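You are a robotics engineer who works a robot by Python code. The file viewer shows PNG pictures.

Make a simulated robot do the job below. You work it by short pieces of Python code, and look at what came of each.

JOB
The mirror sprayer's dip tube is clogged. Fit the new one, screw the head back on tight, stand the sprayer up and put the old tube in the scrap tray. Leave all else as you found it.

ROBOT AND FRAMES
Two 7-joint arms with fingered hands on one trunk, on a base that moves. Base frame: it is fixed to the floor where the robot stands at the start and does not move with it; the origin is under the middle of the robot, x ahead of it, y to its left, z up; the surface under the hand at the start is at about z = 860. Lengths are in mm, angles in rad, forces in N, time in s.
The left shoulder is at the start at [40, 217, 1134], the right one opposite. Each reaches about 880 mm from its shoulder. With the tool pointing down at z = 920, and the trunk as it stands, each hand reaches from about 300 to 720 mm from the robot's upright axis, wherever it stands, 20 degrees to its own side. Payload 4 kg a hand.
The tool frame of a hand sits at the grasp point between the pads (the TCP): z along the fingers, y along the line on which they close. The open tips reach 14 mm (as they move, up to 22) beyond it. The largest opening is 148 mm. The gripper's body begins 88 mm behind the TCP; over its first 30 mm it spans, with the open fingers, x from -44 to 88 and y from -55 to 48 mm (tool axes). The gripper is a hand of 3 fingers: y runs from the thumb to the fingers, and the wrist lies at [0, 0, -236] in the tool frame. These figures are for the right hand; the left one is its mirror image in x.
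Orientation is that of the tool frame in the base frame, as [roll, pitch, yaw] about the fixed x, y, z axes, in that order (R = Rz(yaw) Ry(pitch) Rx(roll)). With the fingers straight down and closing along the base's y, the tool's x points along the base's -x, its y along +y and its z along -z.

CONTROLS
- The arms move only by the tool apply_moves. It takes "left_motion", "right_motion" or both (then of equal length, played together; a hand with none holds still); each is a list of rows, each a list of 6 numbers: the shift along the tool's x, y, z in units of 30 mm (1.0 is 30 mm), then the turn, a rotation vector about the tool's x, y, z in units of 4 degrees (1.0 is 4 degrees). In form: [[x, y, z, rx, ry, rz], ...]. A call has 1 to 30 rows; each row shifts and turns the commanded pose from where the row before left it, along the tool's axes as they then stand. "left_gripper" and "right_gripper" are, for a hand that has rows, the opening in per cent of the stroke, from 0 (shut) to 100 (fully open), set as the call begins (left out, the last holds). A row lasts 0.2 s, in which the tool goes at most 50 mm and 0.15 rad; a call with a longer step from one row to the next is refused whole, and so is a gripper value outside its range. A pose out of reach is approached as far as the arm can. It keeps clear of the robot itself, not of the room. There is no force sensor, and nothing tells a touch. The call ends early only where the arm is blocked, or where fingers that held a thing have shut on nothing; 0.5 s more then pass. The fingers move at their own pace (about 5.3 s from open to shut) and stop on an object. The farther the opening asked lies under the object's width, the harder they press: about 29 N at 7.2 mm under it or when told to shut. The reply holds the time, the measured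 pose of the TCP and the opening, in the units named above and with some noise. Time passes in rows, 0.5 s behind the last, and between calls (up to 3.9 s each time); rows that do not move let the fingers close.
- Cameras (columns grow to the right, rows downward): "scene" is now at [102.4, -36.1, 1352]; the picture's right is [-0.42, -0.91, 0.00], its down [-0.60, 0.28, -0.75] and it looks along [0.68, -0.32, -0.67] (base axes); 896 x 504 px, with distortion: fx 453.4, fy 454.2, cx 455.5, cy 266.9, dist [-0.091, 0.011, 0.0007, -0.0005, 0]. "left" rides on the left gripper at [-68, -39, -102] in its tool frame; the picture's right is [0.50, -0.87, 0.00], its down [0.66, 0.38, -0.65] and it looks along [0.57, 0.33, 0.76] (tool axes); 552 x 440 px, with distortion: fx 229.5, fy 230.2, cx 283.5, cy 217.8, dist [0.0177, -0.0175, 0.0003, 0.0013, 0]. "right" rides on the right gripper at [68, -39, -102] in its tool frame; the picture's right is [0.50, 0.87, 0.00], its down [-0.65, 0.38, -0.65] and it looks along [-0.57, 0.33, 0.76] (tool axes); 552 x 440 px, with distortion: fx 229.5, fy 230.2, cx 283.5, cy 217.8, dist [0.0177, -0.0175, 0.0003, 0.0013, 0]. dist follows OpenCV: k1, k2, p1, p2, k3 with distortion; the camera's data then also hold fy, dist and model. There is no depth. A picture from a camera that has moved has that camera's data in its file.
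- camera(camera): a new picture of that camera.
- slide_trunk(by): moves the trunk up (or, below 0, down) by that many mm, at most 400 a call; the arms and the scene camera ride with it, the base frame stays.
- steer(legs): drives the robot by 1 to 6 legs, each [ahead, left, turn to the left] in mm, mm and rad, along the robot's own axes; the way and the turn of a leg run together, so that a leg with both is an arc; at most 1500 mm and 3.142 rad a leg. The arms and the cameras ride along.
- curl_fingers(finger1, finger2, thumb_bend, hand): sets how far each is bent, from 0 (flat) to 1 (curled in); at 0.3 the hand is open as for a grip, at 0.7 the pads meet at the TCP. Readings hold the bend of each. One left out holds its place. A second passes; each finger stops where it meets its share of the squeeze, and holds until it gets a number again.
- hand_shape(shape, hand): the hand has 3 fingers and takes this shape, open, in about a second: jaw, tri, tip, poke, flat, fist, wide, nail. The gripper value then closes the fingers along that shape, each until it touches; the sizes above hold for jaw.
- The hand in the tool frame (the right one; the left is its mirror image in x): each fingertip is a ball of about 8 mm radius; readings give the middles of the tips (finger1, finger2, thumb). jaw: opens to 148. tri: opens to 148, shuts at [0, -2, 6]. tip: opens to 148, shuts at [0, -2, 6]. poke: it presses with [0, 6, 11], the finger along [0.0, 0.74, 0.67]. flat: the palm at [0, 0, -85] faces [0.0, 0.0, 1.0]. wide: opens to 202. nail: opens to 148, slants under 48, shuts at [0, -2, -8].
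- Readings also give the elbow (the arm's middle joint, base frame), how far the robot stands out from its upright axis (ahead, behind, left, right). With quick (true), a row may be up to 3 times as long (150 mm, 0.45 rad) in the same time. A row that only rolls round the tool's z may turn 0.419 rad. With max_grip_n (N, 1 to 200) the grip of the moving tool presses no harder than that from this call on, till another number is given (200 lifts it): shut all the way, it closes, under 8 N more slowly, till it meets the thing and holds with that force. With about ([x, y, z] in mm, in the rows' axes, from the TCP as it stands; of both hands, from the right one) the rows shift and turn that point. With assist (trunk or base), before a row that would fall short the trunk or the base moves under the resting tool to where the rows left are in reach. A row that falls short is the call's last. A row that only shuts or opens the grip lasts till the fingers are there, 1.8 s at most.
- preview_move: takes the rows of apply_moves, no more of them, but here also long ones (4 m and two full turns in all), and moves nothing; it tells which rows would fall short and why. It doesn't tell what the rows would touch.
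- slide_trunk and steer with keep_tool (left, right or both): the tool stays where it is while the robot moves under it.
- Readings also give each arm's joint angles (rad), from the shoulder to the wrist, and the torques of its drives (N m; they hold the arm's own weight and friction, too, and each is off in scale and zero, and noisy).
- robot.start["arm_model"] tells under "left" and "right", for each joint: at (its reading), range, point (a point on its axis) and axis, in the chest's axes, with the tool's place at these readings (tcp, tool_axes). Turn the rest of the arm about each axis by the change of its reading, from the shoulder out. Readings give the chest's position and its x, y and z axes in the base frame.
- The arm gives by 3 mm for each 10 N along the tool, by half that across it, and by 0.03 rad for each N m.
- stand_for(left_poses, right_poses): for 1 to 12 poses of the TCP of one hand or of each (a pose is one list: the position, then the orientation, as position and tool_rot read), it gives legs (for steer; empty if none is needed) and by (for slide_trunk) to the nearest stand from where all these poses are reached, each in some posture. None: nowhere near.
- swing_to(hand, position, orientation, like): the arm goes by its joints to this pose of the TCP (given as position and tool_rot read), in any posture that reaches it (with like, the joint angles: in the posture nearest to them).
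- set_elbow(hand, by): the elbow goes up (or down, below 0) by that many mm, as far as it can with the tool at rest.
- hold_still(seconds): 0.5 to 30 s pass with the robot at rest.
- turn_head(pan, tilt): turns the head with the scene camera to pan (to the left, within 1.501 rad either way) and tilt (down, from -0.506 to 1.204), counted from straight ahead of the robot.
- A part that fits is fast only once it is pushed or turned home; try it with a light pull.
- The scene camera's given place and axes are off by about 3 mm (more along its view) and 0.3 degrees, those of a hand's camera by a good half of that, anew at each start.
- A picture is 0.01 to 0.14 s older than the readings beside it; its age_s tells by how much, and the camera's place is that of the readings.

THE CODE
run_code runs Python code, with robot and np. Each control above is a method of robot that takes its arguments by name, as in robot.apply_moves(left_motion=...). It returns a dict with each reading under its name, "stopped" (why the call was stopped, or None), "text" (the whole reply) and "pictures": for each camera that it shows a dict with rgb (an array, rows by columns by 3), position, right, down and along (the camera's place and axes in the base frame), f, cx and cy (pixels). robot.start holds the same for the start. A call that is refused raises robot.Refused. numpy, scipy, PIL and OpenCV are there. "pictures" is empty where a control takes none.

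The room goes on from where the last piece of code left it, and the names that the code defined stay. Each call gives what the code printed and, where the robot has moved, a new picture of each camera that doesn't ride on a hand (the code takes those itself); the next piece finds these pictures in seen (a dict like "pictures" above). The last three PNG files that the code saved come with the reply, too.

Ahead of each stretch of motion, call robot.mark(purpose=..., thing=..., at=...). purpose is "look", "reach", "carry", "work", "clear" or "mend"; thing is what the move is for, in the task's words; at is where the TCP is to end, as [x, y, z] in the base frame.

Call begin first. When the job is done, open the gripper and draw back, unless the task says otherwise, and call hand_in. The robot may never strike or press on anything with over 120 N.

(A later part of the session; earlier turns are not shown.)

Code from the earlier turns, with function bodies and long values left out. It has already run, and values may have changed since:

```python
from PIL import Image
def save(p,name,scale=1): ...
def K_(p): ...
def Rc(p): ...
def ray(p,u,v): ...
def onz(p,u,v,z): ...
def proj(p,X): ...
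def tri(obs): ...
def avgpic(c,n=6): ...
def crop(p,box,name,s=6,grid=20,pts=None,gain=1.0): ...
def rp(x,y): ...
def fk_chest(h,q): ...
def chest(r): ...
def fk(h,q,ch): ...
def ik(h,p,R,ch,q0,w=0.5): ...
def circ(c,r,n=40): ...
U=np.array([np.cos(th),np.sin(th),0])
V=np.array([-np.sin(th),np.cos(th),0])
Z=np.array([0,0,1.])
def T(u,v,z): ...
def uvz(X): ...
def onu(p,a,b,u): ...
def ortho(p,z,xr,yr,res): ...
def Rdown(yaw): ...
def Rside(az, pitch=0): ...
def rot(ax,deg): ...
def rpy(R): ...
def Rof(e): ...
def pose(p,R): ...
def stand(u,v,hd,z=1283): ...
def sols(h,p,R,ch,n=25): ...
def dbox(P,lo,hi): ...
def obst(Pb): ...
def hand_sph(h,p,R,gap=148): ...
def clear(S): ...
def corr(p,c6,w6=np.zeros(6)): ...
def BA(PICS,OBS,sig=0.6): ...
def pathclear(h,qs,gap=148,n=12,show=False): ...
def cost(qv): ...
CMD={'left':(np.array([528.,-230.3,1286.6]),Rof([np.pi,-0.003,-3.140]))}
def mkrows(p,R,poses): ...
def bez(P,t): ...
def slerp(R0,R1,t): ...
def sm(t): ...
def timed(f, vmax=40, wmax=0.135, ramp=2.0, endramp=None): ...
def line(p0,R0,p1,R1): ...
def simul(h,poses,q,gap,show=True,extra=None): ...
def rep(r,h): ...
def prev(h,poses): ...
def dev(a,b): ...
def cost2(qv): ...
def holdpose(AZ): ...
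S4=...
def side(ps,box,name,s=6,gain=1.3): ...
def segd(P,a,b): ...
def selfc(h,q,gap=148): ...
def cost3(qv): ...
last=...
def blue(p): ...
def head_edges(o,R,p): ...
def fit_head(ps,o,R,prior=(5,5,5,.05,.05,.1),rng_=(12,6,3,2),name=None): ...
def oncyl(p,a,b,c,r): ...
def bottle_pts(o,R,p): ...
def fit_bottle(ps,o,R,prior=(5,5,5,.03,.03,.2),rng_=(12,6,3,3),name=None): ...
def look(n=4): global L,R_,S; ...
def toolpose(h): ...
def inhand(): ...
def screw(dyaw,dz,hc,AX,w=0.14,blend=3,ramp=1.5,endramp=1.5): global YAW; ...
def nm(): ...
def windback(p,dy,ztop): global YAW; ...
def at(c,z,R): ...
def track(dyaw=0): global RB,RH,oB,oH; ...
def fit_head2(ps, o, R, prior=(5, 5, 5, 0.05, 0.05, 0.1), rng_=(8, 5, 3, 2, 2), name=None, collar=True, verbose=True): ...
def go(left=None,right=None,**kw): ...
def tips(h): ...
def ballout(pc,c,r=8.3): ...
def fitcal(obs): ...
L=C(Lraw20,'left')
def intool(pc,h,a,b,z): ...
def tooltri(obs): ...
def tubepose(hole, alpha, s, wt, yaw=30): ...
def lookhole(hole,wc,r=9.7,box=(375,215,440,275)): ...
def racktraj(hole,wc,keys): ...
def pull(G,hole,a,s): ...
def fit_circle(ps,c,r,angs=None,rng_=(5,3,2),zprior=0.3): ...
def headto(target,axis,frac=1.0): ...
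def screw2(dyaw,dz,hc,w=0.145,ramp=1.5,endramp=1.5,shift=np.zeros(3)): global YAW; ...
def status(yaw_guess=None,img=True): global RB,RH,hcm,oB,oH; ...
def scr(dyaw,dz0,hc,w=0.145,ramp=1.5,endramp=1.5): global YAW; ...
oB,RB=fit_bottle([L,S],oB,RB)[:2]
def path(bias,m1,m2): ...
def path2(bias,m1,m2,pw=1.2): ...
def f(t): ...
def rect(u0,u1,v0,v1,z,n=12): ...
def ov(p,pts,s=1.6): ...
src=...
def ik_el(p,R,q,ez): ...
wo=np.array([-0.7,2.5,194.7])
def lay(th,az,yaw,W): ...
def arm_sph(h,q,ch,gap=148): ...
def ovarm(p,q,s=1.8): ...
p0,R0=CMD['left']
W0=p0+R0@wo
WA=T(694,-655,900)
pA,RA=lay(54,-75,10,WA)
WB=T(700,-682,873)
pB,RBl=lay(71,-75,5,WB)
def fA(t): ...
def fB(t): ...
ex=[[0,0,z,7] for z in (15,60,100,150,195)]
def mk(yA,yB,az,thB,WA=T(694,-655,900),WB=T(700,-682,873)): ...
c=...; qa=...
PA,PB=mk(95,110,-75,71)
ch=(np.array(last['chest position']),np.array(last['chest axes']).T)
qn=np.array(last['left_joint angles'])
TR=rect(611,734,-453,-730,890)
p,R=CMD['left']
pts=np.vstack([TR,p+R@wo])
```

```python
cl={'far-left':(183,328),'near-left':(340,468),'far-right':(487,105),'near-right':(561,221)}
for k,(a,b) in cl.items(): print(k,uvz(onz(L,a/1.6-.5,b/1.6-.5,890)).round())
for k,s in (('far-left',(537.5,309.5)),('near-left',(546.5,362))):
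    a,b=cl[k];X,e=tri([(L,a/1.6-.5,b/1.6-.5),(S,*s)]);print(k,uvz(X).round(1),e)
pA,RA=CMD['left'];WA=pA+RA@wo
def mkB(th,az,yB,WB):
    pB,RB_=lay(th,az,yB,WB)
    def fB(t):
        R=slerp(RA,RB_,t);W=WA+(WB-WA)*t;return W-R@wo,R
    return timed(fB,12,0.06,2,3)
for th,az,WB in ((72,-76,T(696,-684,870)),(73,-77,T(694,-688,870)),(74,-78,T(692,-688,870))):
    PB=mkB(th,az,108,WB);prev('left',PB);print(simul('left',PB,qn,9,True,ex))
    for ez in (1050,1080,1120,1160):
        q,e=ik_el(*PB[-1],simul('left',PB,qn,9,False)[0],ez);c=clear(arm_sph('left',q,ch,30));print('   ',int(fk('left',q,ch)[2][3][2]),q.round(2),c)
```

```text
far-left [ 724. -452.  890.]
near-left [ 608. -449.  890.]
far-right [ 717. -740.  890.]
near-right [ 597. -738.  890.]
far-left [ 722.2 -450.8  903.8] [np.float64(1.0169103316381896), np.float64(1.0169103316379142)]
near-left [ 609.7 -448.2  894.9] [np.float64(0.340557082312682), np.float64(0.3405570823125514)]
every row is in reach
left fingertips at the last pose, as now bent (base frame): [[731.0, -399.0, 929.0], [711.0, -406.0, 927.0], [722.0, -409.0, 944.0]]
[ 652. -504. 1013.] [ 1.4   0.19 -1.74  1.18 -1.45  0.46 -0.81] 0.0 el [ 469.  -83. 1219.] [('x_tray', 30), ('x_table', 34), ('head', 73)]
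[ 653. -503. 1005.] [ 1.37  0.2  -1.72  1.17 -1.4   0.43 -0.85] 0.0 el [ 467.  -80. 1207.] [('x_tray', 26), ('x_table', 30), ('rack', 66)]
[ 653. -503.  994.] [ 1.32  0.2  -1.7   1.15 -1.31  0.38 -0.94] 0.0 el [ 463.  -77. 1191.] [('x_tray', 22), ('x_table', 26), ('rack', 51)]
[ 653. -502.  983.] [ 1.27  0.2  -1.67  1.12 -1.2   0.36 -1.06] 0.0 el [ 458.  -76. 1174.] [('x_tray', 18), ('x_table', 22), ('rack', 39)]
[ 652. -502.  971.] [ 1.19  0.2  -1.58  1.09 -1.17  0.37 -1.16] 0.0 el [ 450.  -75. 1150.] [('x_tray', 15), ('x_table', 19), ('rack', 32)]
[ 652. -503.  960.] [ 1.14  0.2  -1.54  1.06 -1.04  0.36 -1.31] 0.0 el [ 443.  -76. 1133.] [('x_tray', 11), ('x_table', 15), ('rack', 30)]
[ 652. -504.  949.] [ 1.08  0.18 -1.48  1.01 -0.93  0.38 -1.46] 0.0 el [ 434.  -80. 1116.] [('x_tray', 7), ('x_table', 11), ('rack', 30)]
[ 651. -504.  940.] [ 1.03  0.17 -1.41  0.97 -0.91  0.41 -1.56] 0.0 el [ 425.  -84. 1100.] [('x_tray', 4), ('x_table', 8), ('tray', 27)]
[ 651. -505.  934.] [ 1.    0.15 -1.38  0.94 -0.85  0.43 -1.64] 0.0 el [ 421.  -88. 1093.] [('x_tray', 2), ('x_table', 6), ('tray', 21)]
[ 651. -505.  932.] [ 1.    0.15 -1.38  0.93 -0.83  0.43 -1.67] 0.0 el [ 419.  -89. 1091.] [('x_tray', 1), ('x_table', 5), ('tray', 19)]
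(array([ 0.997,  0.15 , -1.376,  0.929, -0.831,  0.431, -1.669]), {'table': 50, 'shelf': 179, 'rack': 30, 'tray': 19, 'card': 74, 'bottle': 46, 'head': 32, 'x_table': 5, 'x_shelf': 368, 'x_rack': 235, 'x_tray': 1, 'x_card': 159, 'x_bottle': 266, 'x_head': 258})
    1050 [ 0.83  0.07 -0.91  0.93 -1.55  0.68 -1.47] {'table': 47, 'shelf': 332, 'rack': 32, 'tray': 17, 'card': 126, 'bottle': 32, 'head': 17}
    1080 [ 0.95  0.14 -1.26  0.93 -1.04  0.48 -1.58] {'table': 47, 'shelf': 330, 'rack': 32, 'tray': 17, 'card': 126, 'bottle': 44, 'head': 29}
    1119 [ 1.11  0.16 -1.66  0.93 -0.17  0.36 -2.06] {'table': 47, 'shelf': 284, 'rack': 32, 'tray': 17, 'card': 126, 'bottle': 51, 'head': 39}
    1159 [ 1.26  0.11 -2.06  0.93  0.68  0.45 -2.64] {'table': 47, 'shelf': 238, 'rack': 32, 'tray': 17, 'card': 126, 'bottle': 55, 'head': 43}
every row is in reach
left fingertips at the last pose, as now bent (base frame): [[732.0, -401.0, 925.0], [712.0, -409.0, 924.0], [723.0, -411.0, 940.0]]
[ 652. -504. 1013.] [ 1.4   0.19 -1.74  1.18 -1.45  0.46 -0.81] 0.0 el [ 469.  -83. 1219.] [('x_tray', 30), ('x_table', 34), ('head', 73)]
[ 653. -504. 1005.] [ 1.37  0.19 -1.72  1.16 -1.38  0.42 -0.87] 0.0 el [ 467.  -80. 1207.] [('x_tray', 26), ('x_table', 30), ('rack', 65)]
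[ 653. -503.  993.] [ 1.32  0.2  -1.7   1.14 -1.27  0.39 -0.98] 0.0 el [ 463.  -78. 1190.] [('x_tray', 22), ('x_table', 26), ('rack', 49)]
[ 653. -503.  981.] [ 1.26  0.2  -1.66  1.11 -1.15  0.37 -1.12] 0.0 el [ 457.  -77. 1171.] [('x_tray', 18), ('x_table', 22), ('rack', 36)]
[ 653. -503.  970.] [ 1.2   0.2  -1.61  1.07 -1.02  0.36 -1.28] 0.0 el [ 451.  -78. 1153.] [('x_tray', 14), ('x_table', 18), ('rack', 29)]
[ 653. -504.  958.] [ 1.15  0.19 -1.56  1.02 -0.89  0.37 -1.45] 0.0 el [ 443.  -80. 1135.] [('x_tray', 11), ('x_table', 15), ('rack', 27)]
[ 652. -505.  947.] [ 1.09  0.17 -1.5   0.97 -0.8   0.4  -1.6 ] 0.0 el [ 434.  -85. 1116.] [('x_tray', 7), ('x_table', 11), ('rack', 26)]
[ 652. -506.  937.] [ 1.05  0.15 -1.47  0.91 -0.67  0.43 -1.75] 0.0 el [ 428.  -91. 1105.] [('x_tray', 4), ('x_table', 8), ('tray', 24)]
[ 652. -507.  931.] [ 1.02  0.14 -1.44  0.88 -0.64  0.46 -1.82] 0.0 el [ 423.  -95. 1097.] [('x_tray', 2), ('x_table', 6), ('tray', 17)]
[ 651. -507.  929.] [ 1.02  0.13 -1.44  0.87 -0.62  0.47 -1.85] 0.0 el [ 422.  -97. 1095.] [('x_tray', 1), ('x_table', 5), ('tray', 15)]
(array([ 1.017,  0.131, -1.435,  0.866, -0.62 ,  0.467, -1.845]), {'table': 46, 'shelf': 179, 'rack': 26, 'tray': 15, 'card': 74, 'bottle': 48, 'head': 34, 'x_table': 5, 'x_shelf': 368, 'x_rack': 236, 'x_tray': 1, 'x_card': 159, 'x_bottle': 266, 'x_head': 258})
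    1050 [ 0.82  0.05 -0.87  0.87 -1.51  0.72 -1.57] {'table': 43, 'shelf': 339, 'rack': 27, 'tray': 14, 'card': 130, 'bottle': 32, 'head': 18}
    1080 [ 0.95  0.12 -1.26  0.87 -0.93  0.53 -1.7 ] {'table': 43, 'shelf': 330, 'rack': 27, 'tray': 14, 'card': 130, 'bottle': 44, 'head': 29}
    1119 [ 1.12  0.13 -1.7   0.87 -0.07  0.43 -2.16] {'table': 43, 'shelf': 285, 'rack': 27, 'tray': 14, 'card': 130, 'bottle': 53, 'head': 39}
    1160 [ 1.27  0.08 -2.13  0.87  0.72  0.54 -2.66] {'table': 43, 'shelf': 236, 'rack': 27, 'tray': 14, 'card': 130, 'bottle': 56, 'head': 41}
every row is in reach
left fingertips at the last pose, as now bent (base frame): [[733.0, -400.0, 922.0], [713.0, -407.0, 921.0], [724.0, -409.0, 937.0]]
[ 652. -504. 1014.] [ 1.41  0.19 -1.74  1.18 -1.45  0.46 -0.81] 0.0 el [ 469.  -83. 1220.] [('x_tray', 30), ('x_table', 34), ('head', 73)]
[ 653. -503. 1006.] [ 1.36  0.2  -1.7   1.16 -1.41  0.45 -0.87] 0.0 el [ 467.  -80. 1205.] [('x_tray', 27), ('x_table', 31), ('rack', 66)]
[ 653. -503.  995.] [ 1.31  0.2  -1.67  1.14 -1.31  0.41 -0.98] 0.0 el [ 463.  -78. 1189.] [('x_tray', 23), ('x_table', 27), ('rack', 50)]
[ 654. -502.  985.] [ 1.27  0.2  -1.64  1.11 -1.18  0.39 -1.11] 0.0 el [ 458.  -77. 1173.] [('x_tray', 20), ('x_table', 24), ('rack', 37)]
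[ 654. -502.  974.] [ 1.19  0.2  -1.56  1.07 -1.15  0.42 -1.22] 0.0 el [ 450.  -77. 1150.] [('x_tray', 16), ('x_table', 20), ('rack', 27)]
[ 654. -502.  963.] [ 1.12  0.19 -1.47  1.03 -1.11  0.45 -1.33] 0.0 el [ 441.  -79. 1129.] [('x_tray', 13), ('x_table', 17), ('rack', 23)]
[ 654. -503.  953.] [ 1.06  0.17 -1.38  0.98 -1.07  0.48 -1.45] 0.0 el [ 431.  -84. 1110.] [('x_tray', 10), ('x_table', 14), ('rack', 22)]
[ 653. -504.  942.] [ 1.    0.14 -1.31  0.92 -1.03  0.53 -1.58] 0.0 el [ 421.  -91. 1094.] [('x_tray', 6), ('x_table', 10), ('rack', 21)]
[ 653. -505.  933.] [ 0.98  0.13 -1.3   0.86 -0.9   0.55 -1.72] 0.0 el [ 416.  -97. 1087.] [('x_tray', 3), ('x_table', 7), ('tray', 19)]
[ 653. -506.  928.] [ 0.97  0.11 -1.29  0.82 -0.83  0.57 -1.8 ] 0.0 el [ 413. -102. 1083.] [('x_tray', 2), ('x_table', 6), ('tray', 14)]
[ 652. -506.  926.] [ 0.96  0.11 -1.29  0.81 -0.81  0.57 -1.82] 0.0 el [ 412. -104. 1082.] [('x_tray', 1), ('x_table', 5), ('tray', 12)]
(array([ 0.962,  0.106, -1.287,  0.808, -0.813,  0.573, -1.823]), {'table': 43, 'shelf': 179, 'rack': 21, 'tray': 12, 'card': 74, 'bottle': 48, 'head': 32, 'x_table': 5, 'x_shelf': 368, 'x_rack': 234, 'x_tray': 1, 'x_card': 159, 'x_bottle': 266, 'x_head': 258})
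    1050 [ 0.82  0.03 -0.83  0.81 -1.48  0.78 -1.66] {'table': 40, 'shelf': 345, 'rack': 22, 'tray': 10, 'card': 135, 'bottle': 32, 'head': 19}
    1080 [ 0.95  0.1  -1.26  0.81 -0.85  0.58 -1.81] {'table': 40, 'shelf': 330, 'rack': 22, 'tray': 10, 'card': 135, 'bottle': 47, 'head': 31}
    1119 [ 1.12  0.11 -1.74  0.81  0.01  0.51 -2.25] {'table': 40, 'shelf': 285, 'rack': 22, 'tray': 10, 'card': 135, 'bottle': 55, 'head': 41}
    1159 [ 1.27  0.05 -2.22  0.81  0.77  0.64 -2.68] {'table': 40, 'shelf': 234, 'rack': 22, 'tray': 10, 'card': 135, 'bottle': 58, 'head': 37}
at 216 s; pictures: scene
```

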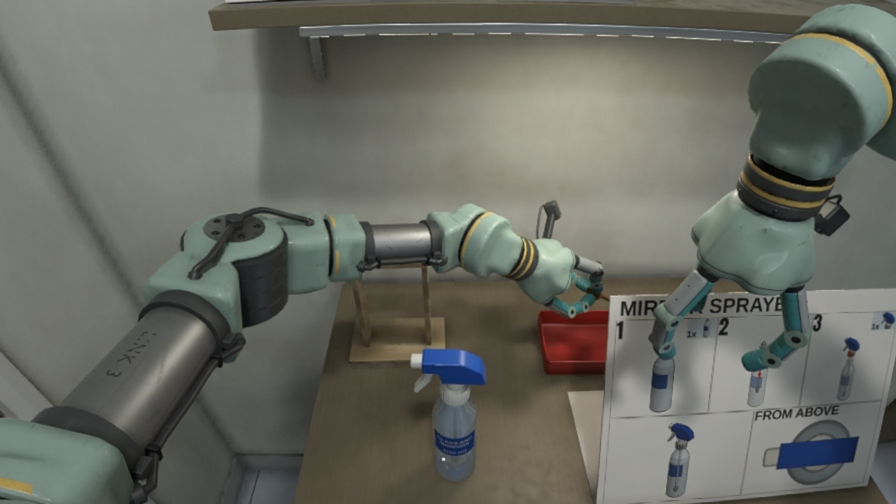

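```python
src2=src.replace(',891]',',900]').replace('[731,-735,860]','[712,-735,860]');exec(src2)
WB=T(691,-690,869);WM=WA+(WB-WA)*.68
pB,RBl=lay(72.5,-77,110,WB)
def fB(t):
    R=slerp(RA,RBl,t);W=WA+(WB-WA)*t;return W-R@wo,R
PB1=timed(lambda t:fB(.68*t),13,0.06,2,2);PB2=timed(lambda t:fB(.68+.32*t),9,0.05,1.5,2.5)
robot.mark(purpose='carry',thing='old dip tube into the scrap tray',at=pB.tolist())
r=go(left=PB1)
ch=(np.array(last['chest position']),np.array(last['chest axes']).T)
qn=np.array(last['left_joint angles']);print(clear(arm_sph('left',qn,ch,9)))
q,c=simul('left',PB2,qn,9,True);print(c)
look();TR=rect(605,720,-450,-735,899);p,R=CMD['left'];pts=np.vstack([TR,p+R@wo])
Image.fromarray(np.hstack([ov(L,pts),ov(R_,pts)])).save(nm())
```

```text
left t 218.4 stop None pos [ 719.7 -402.1  960.9] err [-0.5 -0.5  2.3] [-0.  2. -1.] gap 8.7
   q [1.084, 0.195, -1.403, 1.08, -1.281, 0.443, -1.18] tq [20.6, -0.06, 5.18, 4.0, 0.21, -0.17, -0.03] tips [[-10.8, 5.4, 4.2], [11.3, 6.3, 4.9], [0.0, -10.9, 6.1]] el [ 435.  -72. 1119.] chz 1283.6
["left joints allow a turn about the tool's z of: [1.745, -5.76]"]
{'table': 87, 'shelf': 279, 'rack': 33, 'tray': 48, 'card': 104, 'bottle': 62, 'head': 40}
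[ 651. -506.  956.] [ 1.07  0.17 -1.39  1.02 -1.21  0.46 -1.29] 0.0 el [ 432.  -83. 1113.] [('rack', 29), ('tray', 37), ('head', 40)]
[ 650. -507.  949.] [ 1.04  0.16 -1.37  0.99 -1.12  0.46 -1.38] 0.0 el [ 428.  -85. 1105.] [('rack', 29), ('tray', 30), ('head', 37)]
[ 650. -508.  942.] [ 1.02  0.15 -1.35  0.95 -1.03  0.46 -1.48] 0.0 el [ 423.  -89. 1098.] [('tray', 22), ('rack', 30), ('head', 34)]
[ 649. -509.  935.] [ 0.99  0.14 -1.34  0.92 -0.94  0.47 -1.58] 0.0 el [ 419.  -93. 1091.] [('tray', 15), ('rack', 30), ('head', 31)]
[ 649. -510.  931.] [ 0.98  0.13 -1.32  0.89 -0.9   0.49 -1.64] 0.0 el [ 416.  -96. 1086.] [('tray', 11), ('head', 29), ('rack', 31)]
[ 649. -510.  930.] [ 0.97  0.12 -1.32  0.88 -0.88  0.49 -1.65] 0.0 el [ 415.  -97. 1085.] [('tray', 10), ('head', 28), ('rack', 31)]
{'table': 49, 'shelf': 289, 'rack': 29, 'tray': 10, 'card': 112, 'bottle': 43, 'head': 28}
at 218 s; pictures: scene, p122.png
```

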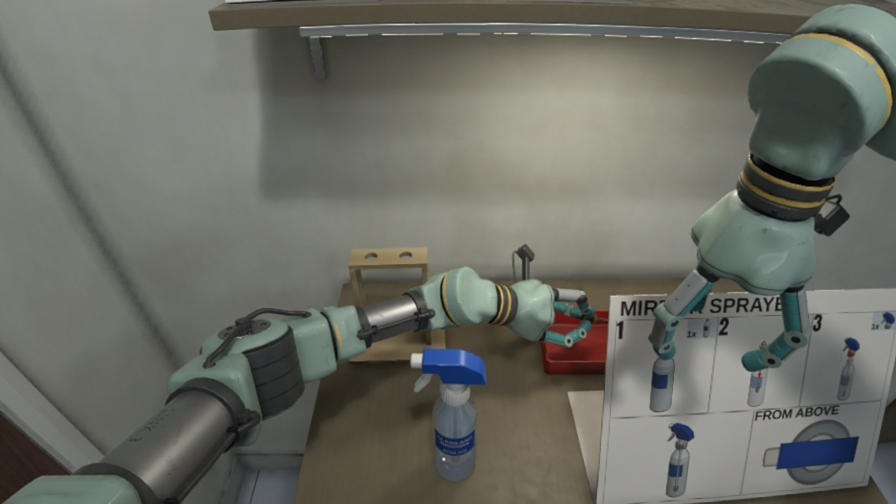

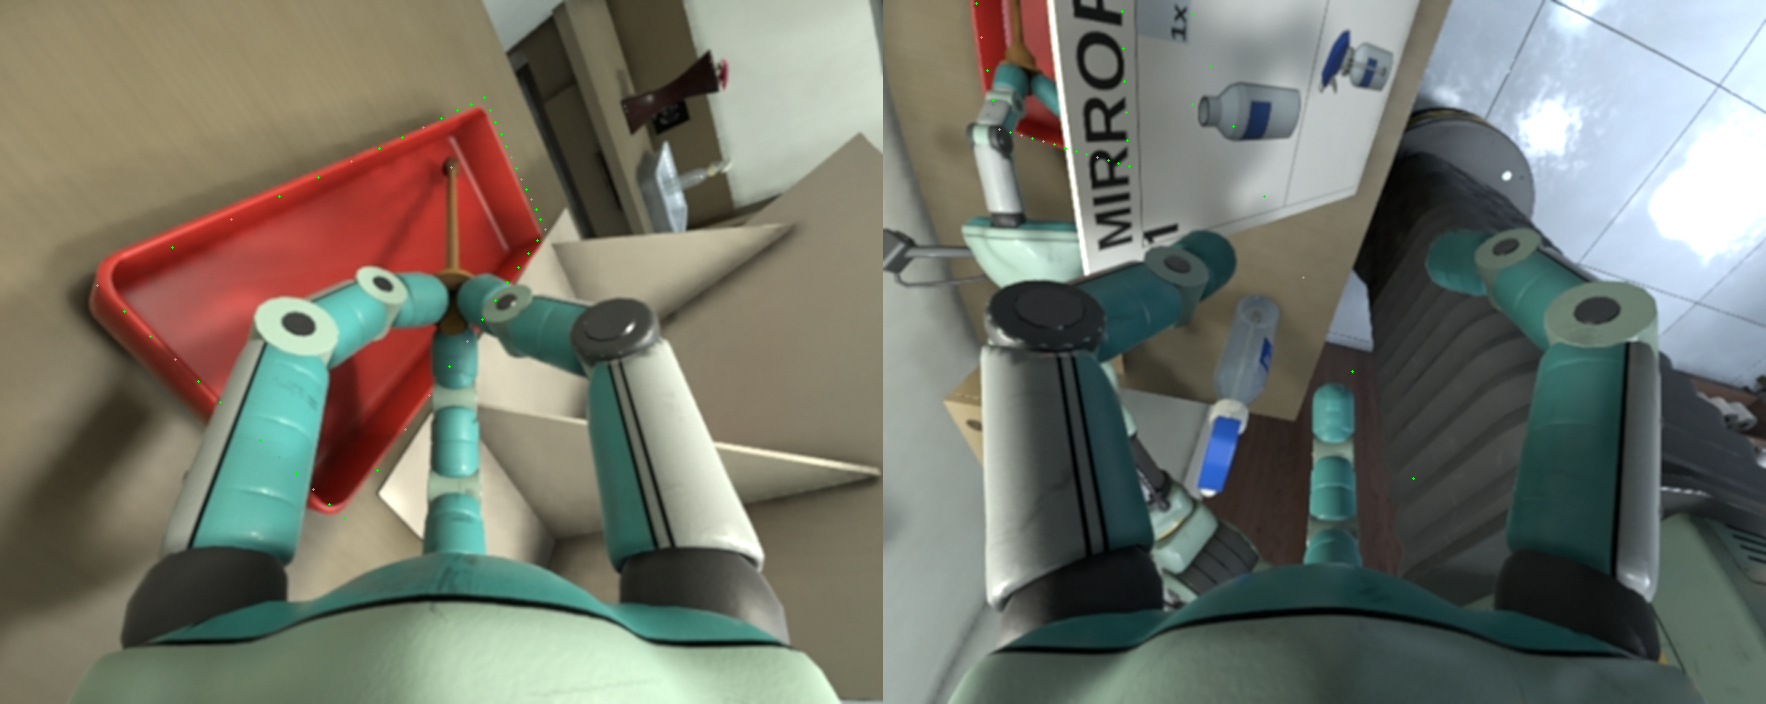

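```python
r=go(left=PB2)
qn=np.array(last['left_joint angles']);print(clear(arm_sph('left',qn,ch,28)))
look();La=L
robot.mark(purpose='clear',thing='old dip tube',at=pB.tolist())
r=go(left=[CMD['left']]*4,lg=19)
look()
Image.fromarray(np.vstack([np.hstack([ov(La,pts[:1]),ov(L,pts[:1])]),np.hstack([ov(R_,pts[:1])]*2)])).save(nm())
```

```text
left t 219.9 stop None pos [ 717.2 -405.1  932.2] err [-1.1  0.9  2.3] [ 5. -3.  3.] gap 8.8
   q [0.923, 0.134, -1.194, 0.953, -1.166, 0.515, -1.48] tq [19.21, -1.36, 5.06, 4.88, 0.49, 0.06, -0.1] tips [[-10.8, 5.4, 4.2], [11.3, 6.3, 4.9], [-0.3, -9.6, 4.7]] el [ 401.  -91. 1073.] chz 1283.6
["left joints allow a turn about the tool's z of: [1.571, -5.76]"]
{'table': 52, 'shelf': 331, 'rack': 35, 'tray': 15, 'card': 120, 'bottle': 39, 'head': 25}
left t 221.6 stop None pos [ 717.1 -405.3  932.2] err [-1.2  0.7  2.3] [ 5. -3.  3.] gap 27.7
   q [0.923, 0.134, -1.194, 0.955, -1.166, 0.513, -1.478] tq [19.09, -1.09, 4.54, 5.06, 0.42, 0.13, -0.08] tips [[-19.3, 10.8, 5.7], [18.4, 11.5, 6.3], [-0.7, -22.3, 6.3]] el [ 401.  -91. 1073.] chz 1283.6
["left joints allow a turn about the tool's z of: [1.571, -5.76]"]
at 222 s; pictures: scene, p123.png
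```

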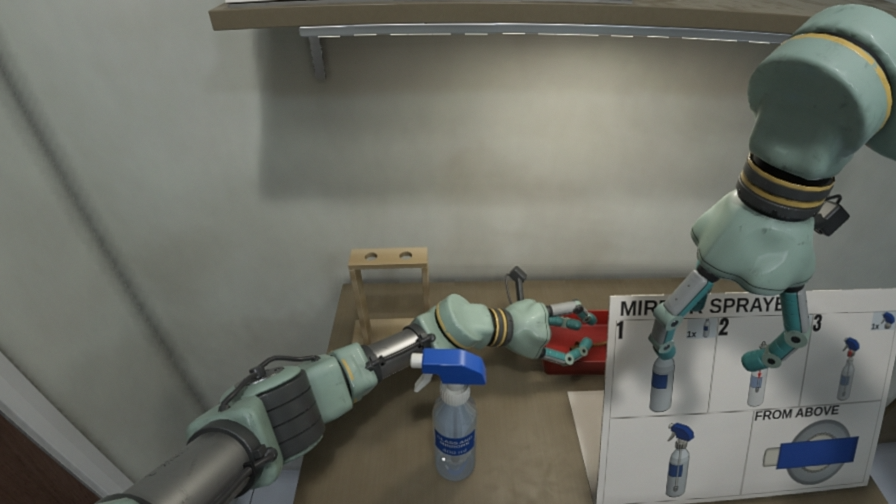

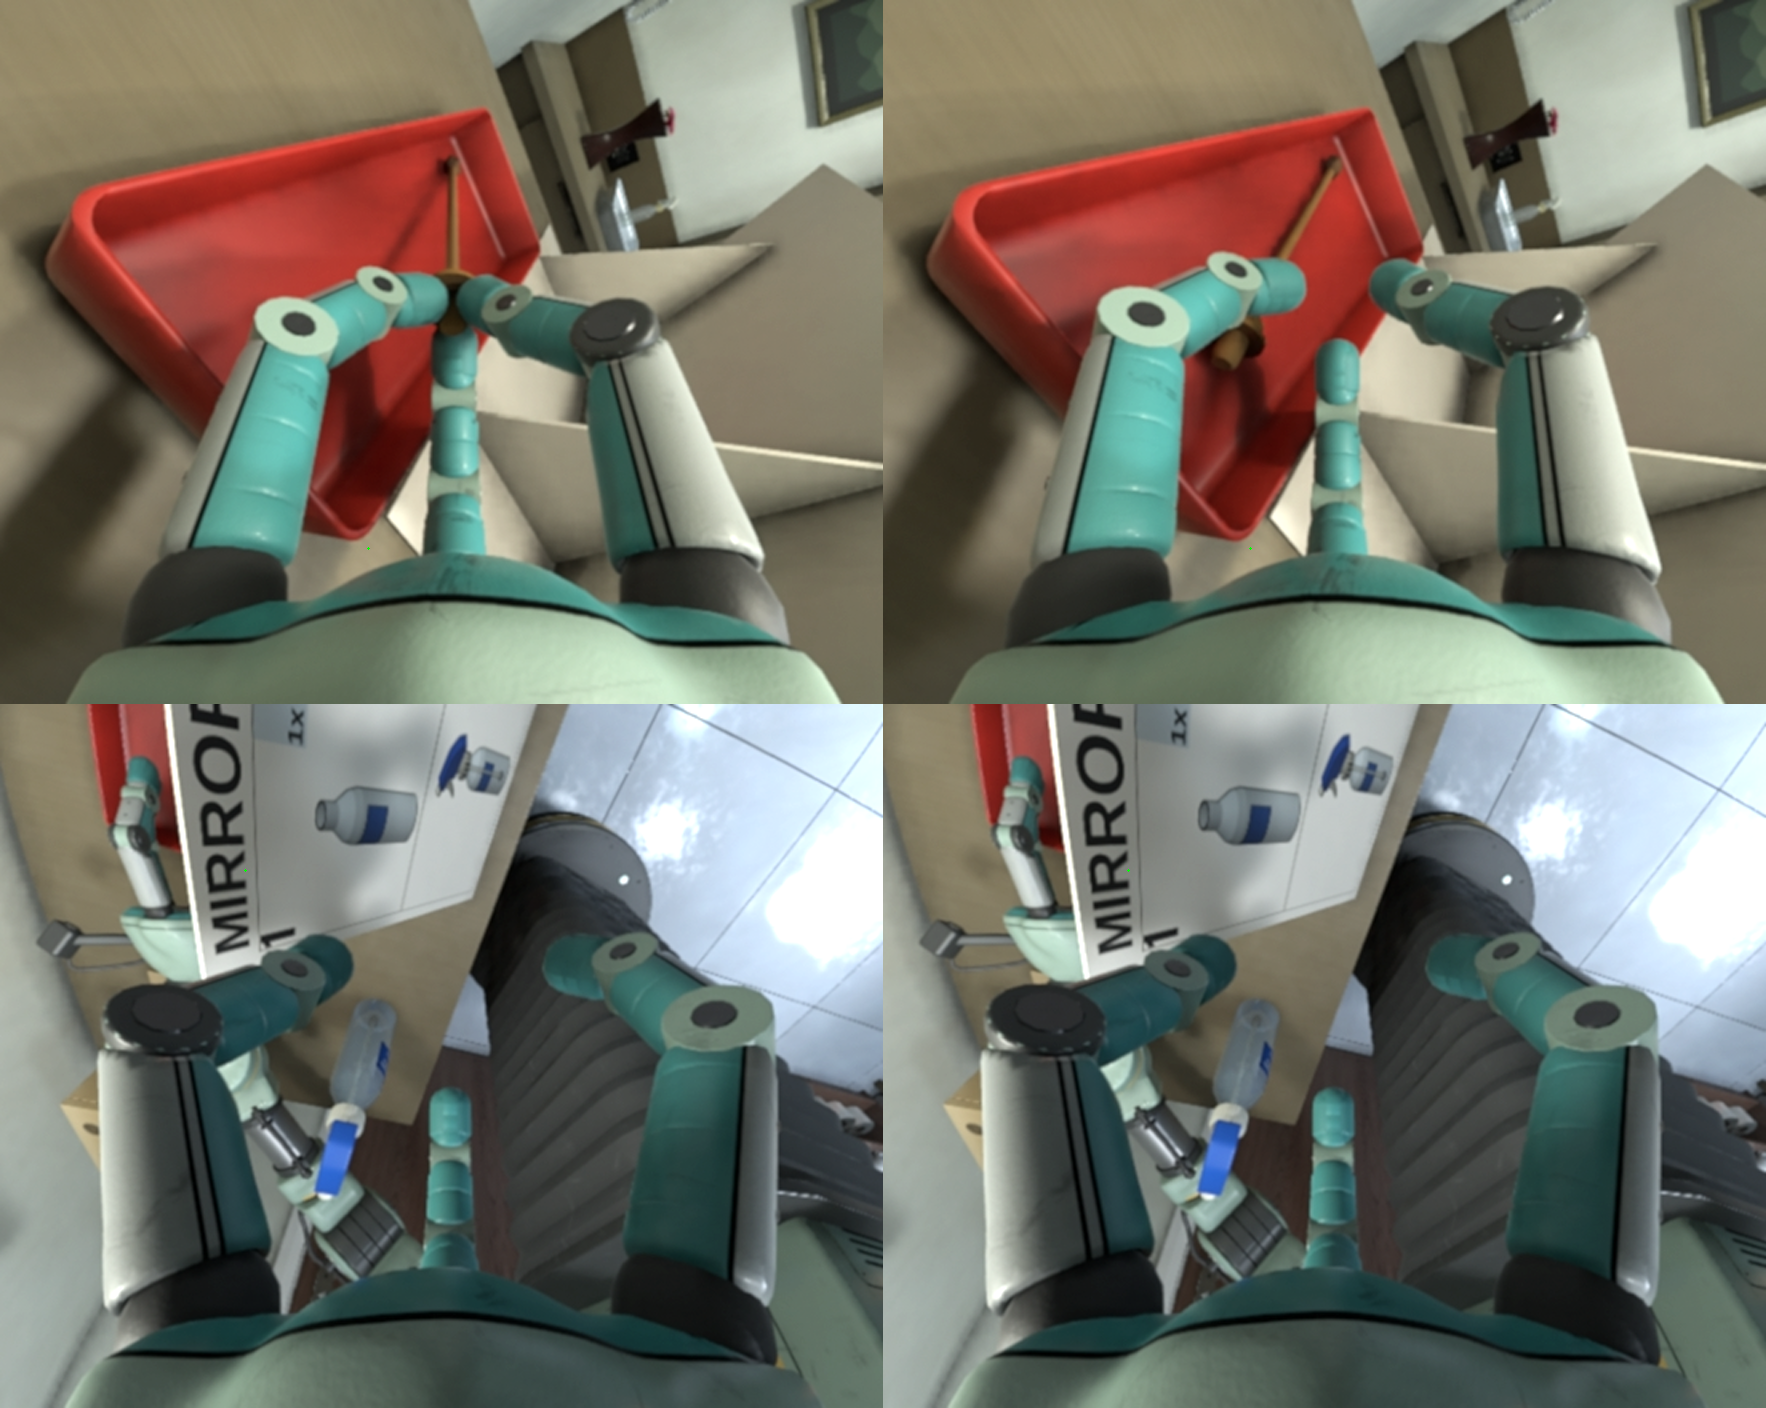

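```python
p0,R0=CMD['left'];qn=np.array(last['left_joint angles'])
def back(pe,th,m):
    Re=lay(th,-70,100,WB)[1]
    return timed(lambda t:(bez([p0,p0+m,pe],t),slerp(R0,Re,t)),28,0.08,4,4)
for pe,th,m in ((T(590,-330,1210),50,230*Z+20*V),(T(590,-330,1210),60,250*Z+10*V)):
    PL=back(pe,th,m);prev('left',PL);q=qn
    for i,pr in enumerate(PL):
        g=min(90,28+5.6*(i+2))
        q,c=simul('left',[pr],q,g,False);ez=fk('left',q,ch)[2][3][2]
        q2,e=ik_el(*pr,q,ez-min(60,10*i));c2=clear(arm_sph('left',q2,ch,g))
        print(uvz(pr[0]).round(),q.round(2),int(ez),{k:c[k] for k in('head','rack','tray','card','shelf')},'low',c2['head'],c2['rack'])
```

```text
every row is in reach
left fingertips at the last pose, as now bent (base frame): [[652.0, -228.0, 1205.0], [617.0, -238.0, 1196.0], [635.0, -256.0, 1225.0]]
[ 649. -510.  933.] [ 0.93  0.11 -1.18  0.9  -1.15  0.55 -1.53] 1073 {'head': 24, 'rack': 31, 'tray': 11, 'card': 124, 'shelf': 332} low 24 31
[ 649. -509.  944.] [ 0.94  0.13 -1.18  0.95 -1.23  0.54 -1.43] 1077 {'head': 27, 'rack': 31, 'tray': 19, 'card': 119, 'shelf': 320} low 22 31
[ 648. -507.  961.] [ 0.95  0.16 -1.18  1.03 -1.37  0.54 -1.27] 1083 {'head': 31, 'rack': 31, 'tray': 33, 'card': 111, 'shelf': 300} low 22 31
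[ 648. -503.  985.] [ 0.98  0.19 -1.17  1.13 -1.55  0.56 -1.07] 1092 {'head': 37, 'rack': 32, 'tray': 55, 'card': 101, 'shelf': 271} low 23 32
[ 646. -497. 1012.] [ 1.02  0.23 -1.16  1.22 -1.72  0.6  -0.89] 1105 {'head': 43, 'rack': 41, 'tray': 81, 'card': 90, 'shelf': 239} low 25 41
[ 645. -490. 1039.] [ 1.06  0.26 -1.14  1.31 -1.85  0.68 -0.76] 1117 {'head': 47, 'rack': 61, 'tray': 106, 'card': 81, 'shelf': 208} low 26 61
[ 642. -480. 1065.] [ 1.09  0.29 -1.13  1.39 -1.95  0.76 -0.67] 1131 {'head': 58, 'rack': 83, 'tray': 130, 'card': 76, 'shelf': 178} low 28 83
[ 638. -469. 1090.] [ 1.15  0.32 -1.14  1.46 -2.    0.83 -0.6 ] 1149 {'head': 75, 'rack': 102, 'tray': 153, 'card': 69, 'shelf': 150} low 45 102
[ 634. -455. 1114.] [ 1.2   0.36 -1.14  1.52 -2.04  0.9  -0.56] 1168 {'head': 97, 'rack': 111, 'tray': 175, 'card': 64, 'shelf': 125} low 67 111
[ 629. -439. 1137.] [ 1.25  0.4  -1.14  1.59 -2.06  0.97 -0.53] 1186 {'head': 104, 'rack': 124, 'tray': 196, 'card': 62, 'shelf': 103} low 91 124
[ 623. -421. 1157.] [ 1.27  0.44 -1.11  1.65 -2.09  1.07 -0.53] 1197 {'head': 94, 'rack': 130, 'tray': 218, 'card': 68, 'shelf': 88} low 94 130
[ 615. -401. 1174.] [ 1.29  0.47 -1.06  1.7  -2.12  1.18 -0.55] 1206 {'head': 88, 'rack': 135, 'tray': 240, 'card': 84, 'shelf': 75} low 88 135
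[ 608. -378. 1189.] [ 1.31  0.51 -1.03  1.76 -2.13  1.27 -0.57] 1215 {'head': 88, 'rack': 141, 'tray': 260, 'card': 106, 'shelf': 61} low 88 141
[ 600. -358. 1199.] [ 1.33  0.55 -1.01  1.81 -2.13  1.33 -0.59] 1223 {'head': 91, 'rack': 141, 'tray': 278, 'card': 127, 'shelf': 51} low 91 141
[ 595. -342. 1206.] [ 1.34  0.58 -1.    1.84 -2.13  1.38 -0.6 ] 1228 {'head': 93, 'rack': 141, 'tray': 291, 'card': 143, 'shelf': 46} low 93 141
[ 591. -333. 1209.] [ 1.35  0.6  -0.99  1.86 -2.12  1.4  -0.61] 1231 {'head': 94, 'rack': 141, 'tray': 298, 'card': 153, 'shelf': 44} low 94 141
[ 590. -330. 1210.] [ 1.35  0.61 -0.99  1.87 -2.12  1.41 -0.61] 1232 {'head': 93, 'rack': 141, 'tray': 300, 'card': 156, 'shelf': 44} low 93 141
every row is in reach
left fingertips at the last pose, as now bent (base frame): [[652.0, -229.0, 1206.0], [618.0, -241.0, 1195.0], [633.0, -254.0, 1228.0]]
[ 649. -510.  933.] [ 0.92  0.11 -1.18  0.9  -1.15  0.55 -1.54] 1073 {'head': 24, 'rack': 31, 'tray': 11, 'card': 124, 'shelf': 333} low 24 31
[ 649. -509.  943.] [ 0.94  0.13 -1.18  0.95 -1.2   0.53 -1.45] 1076 {'head': 26, 'rack': 32, 'tray': 18, 'card': 120, 'shelf': 322} low 22 32
[ 648. -508.  960.] [ 0.95  0.15 -1.18  1.02 -1.32  0.53 -1.31] 1081 {'head': 30, 'rack': 32, 'tray': 32, 'card': 112, 'shelf': 304} low 20 32
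[ 648. -506.  983.] [ 0.97  0.18 -1.17  1.11 -1.48  0.53 -1.13] 1089 {'head': 35, 'rack': 33, 'tray': 53, 'card': 101, 'shelf': 280} low 20 33
[ 647. -502. 1009.] [ 1.01  0.22 -1.17  1.2  -1.63  0.55 -0.96] 1100 {'head': 40, 'rack': 38, 'tray': 77, 'card': 90, 'shelf': 251} low 22 38
[ 645. -497. 1035.] [ 1.03  0.25 -1.15  1.28 -1.77  0.6  -0.82] 1110 {'head': 43, 'rack': 52, 'tray': 101, 'card': 81, 'shelf': 224} low 22 52
[ 643. -490. 1060.] [ 1.06  0.27 -1.13  1.36 -1.88  0.66 -0.71] 1121 {'head': 48, 'rack': 72, 'tray': 124, 'card': 75, 'shelf': 197} low 22 72
[ 641. -481. 1085.] [ 1.09  0.3  -1.11  1.43 -1.96  0.72 -0.64] 1131 {'head': 59, 'rack': 92, 'tray': 147, 'card': 67, 'shelf': 172} low 30 92
[ 637. -469. 1109.] [ 1.12  0.33 -1.09  1.5  -2.02  0.79 -0.59] 1142 {'head': 75, 'rack': 108, 'tray': 169, 'card': 62, 'shelf': 149} low 44 108
[ 633. -456. 1131.] [ 1.15  0.37 -1.07  1.57 -2.07  0.87 -0.55] 1153 {'head': 92, 'rack': 117, 'tray': 189, 'card': 56, 'shelf': 128} low 61 117
[ 627. -440. 1151.] [ 1.17  0.4  -1.05  1.63 -2.1   0.94 -0.53] 1164 {'head': 106, 'rack': 127, 'tray': 209, 'card': 56, 'shelf': 112} low 81 127
[ 621. -421. 1169.] [ 1.21  0.45 -1.04  1.7  -2.11  0.98 -0.51] 1177 {'head': 96, 'rack': 136, 'tray': 228, 'card': 65, 'shelf': 93} low 96 136
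[ 614. -401. 1184.] [ 1.22  0.5  -1.01  1.76 -2.12  1.05 -0.52] 1185 {'head': 89, 'rack': 138, 'tray': 246, 'card': 82, 'shelf': 76} low 89 138
[ 607. -378. 1196.] [ 1.23  0.55 -0.98  1.82 -2.12  1.11 -0.53] 1191 {'head': 86, 'rack': 141, 'tray': 263, 'card': 103, 'shelf': 64} low 86 141
[ 599. -357. 1203.] [ 1.23  0.59 -0.95  1.88 -2.12  1.16 -0.54] 1194 {'head': 86, 'rack': 143, 'tray': 277, 'card': 123, 'shelf': 58} low 86 143
[ 594. -342. 1207.] [ 1.22  0.63 -0.92  1.91 -2.12  1.19 -0.56] 1195 {'head': 86, 'rack': 143, 'tray': 287, 'card': 138, 'shelf': 55} low 86 143
[ 591. -333. 1209.] [ 1.22  0.65 -0.91  1.93 -2.12  1.21 -0.57] 1195 {'head': 86, 'rack': 142, 'tray': 293, 'card': 147, 'shelf': 55} low 86 142
[ 590. -330. 1210.] [ 1.21  0.65 -0.9   1.94 -2.12  1.22 -0.57] 1195 {'head': 86, 'rack': 142, 'tray': 295, 'card': 150, 'shelf': 55} low 86 142
at 222 s; pictures: scene
```

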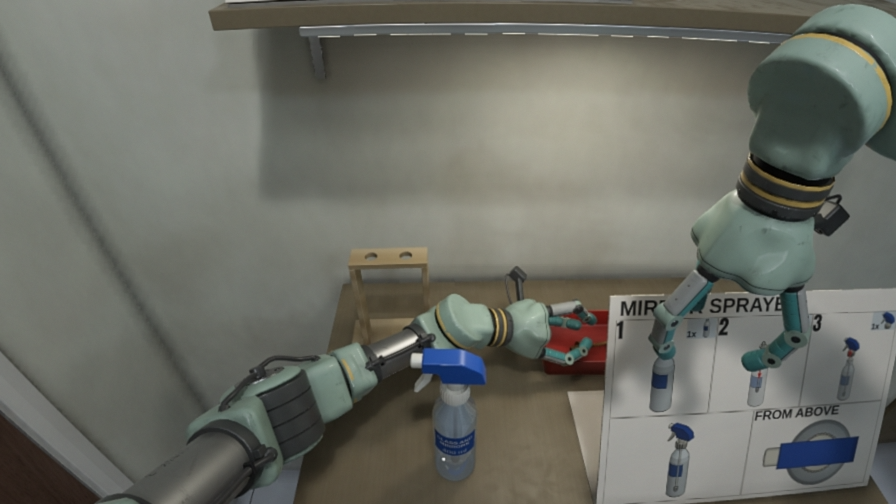

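```python
PL=back(T(590,-330,1210),50,230*Z+20*V)
robot.mark(purpose='clear',thing='old dip tube in the scrap tray',at=PL[-1][0].tolist())
r=go(left=PL,lg=55)
look(6)
oB,RB=fit_bottle([S],T(455.5,-289,860.4),RB)[:2]
oH,RH=fit_head2([S,R_],T(455.5,-289,1076.5),rot(Z,95))
crop(S,(330,230,640,500),nm(),4,gain=1.3)
Image.fromarray(np.hstack([ov(L,pts[:1]),ov(R_,pts[:1])])).save(nm())
side([S4,S],(330,230,640,500),nm(),3,gain=1.3)
```

```text
left t 225.7 stop None pos [ 629.8 -237.1 1212.9] err [-3.3 -0.1  2.9] [ 1. -2. -1.] gap 80.5
   q [2.005, 0.684, -1.908, 1.892, -1.522, 0.634, -0.379] tq [17.44, -0.92, 6.44, -0.6, -0.02, -0.4, -0.04] tips [[-41.6, 23.9, 6.2], [42.1, 25.0, 6.5], [0.2, -48.9, 5.5]] el [ 411.  100. 1402.] chz 1281.6
["left joints allow a turn about the tool's z of: [2.618, -4.712]"]
bottle foot [ 448.1 -290.3  878.8] top [ 444.9 -290.4 1092.8] tilt [-0.87 -0.04] yaw -1.7 n [176] med 0.25
head [ 456.8 -291.1 1075.6] collar [ 456.8 -291.2 1041.6] tilt [-0.1  0.2] yaw 95.3 n [161, 156] med 0.25
at 226 s; pictures: scene, p124.png, p125.png, p126.png
```

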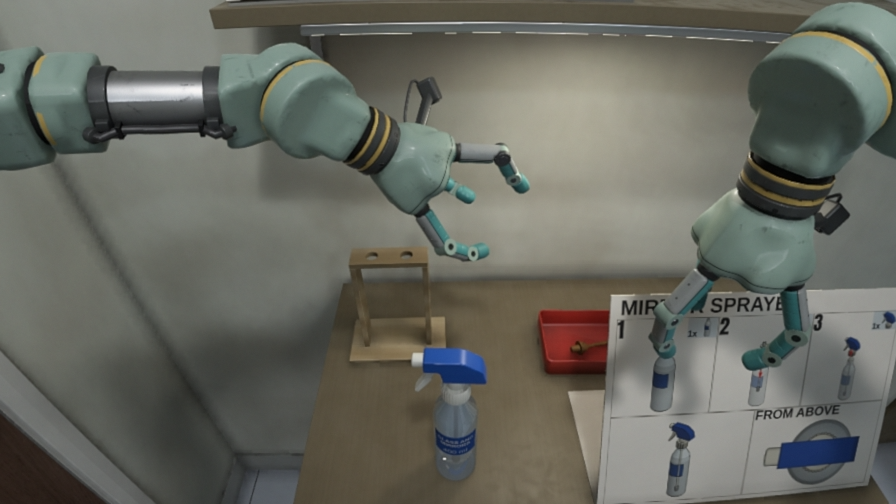

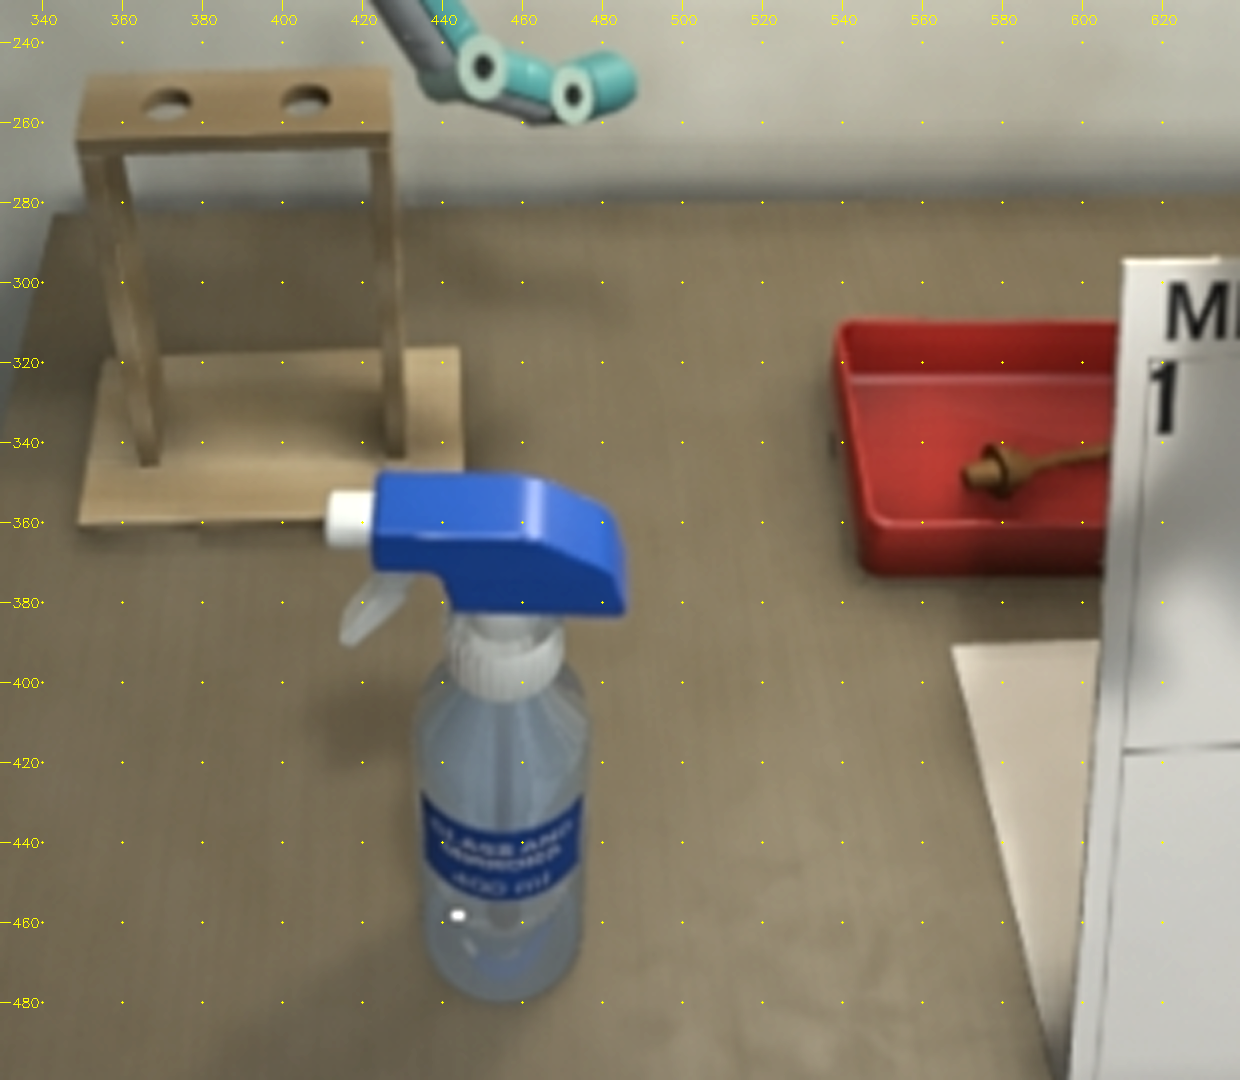

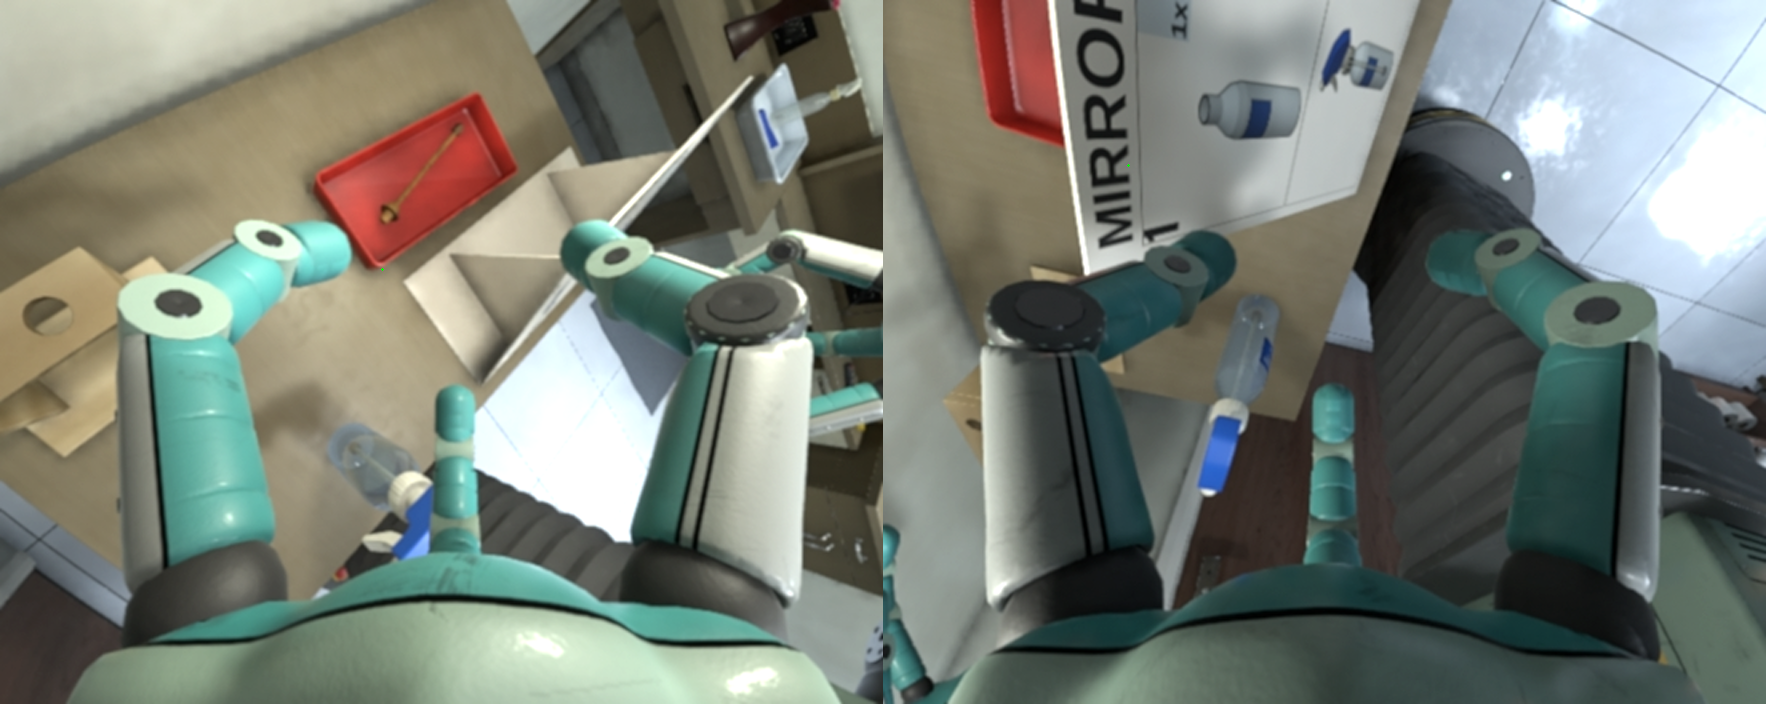

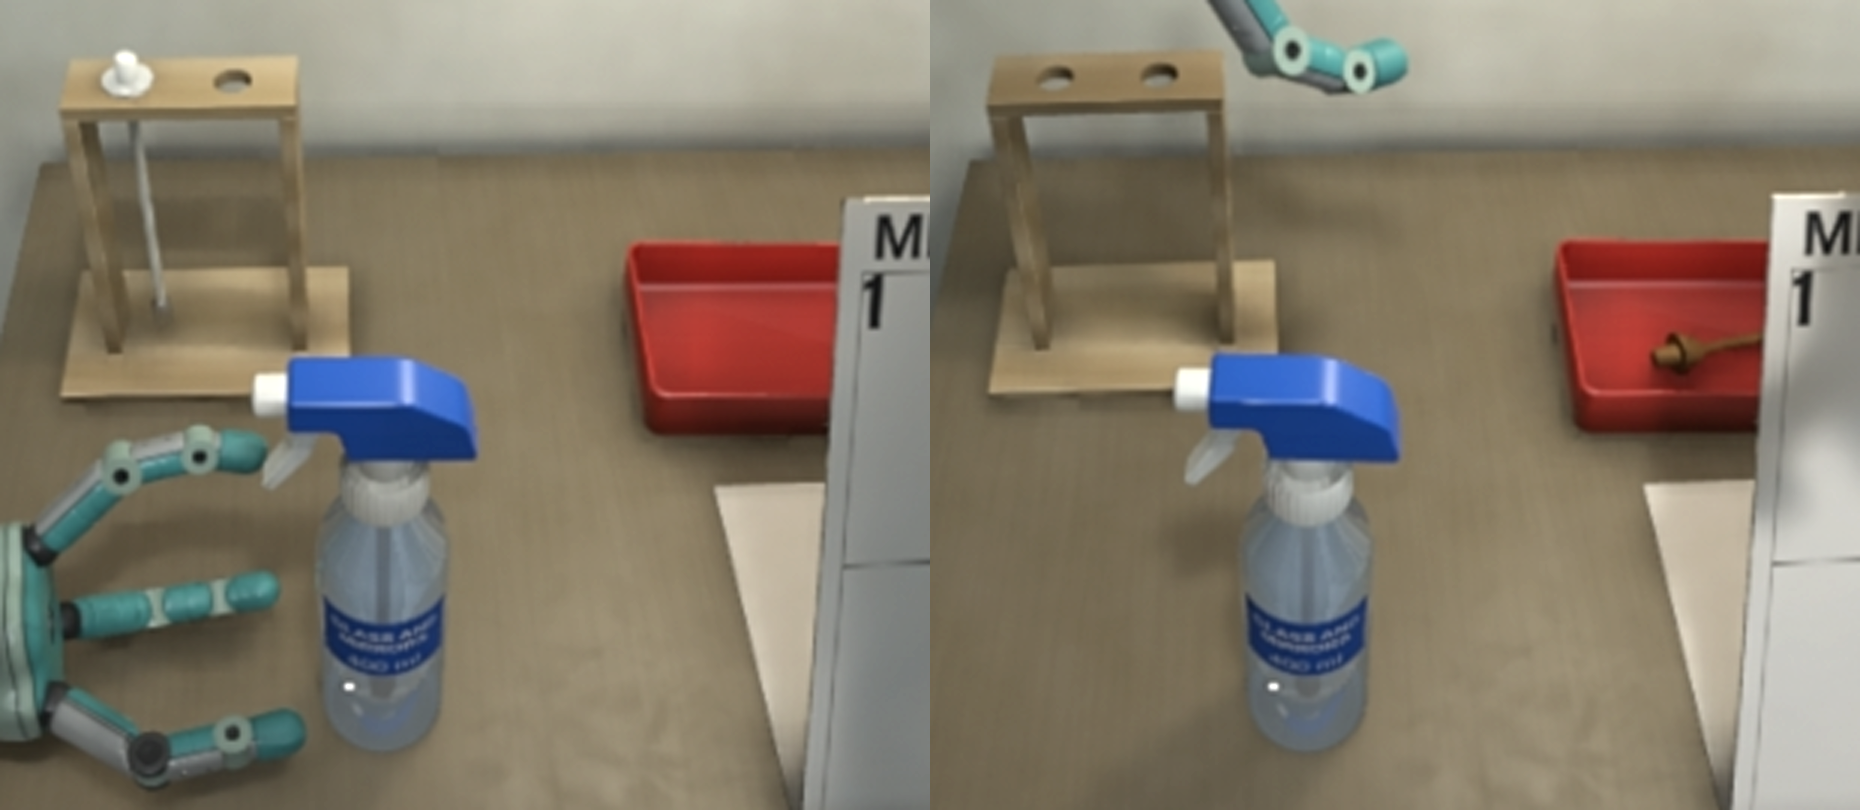

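Request:
hand_in()

```text
Handed in.
```

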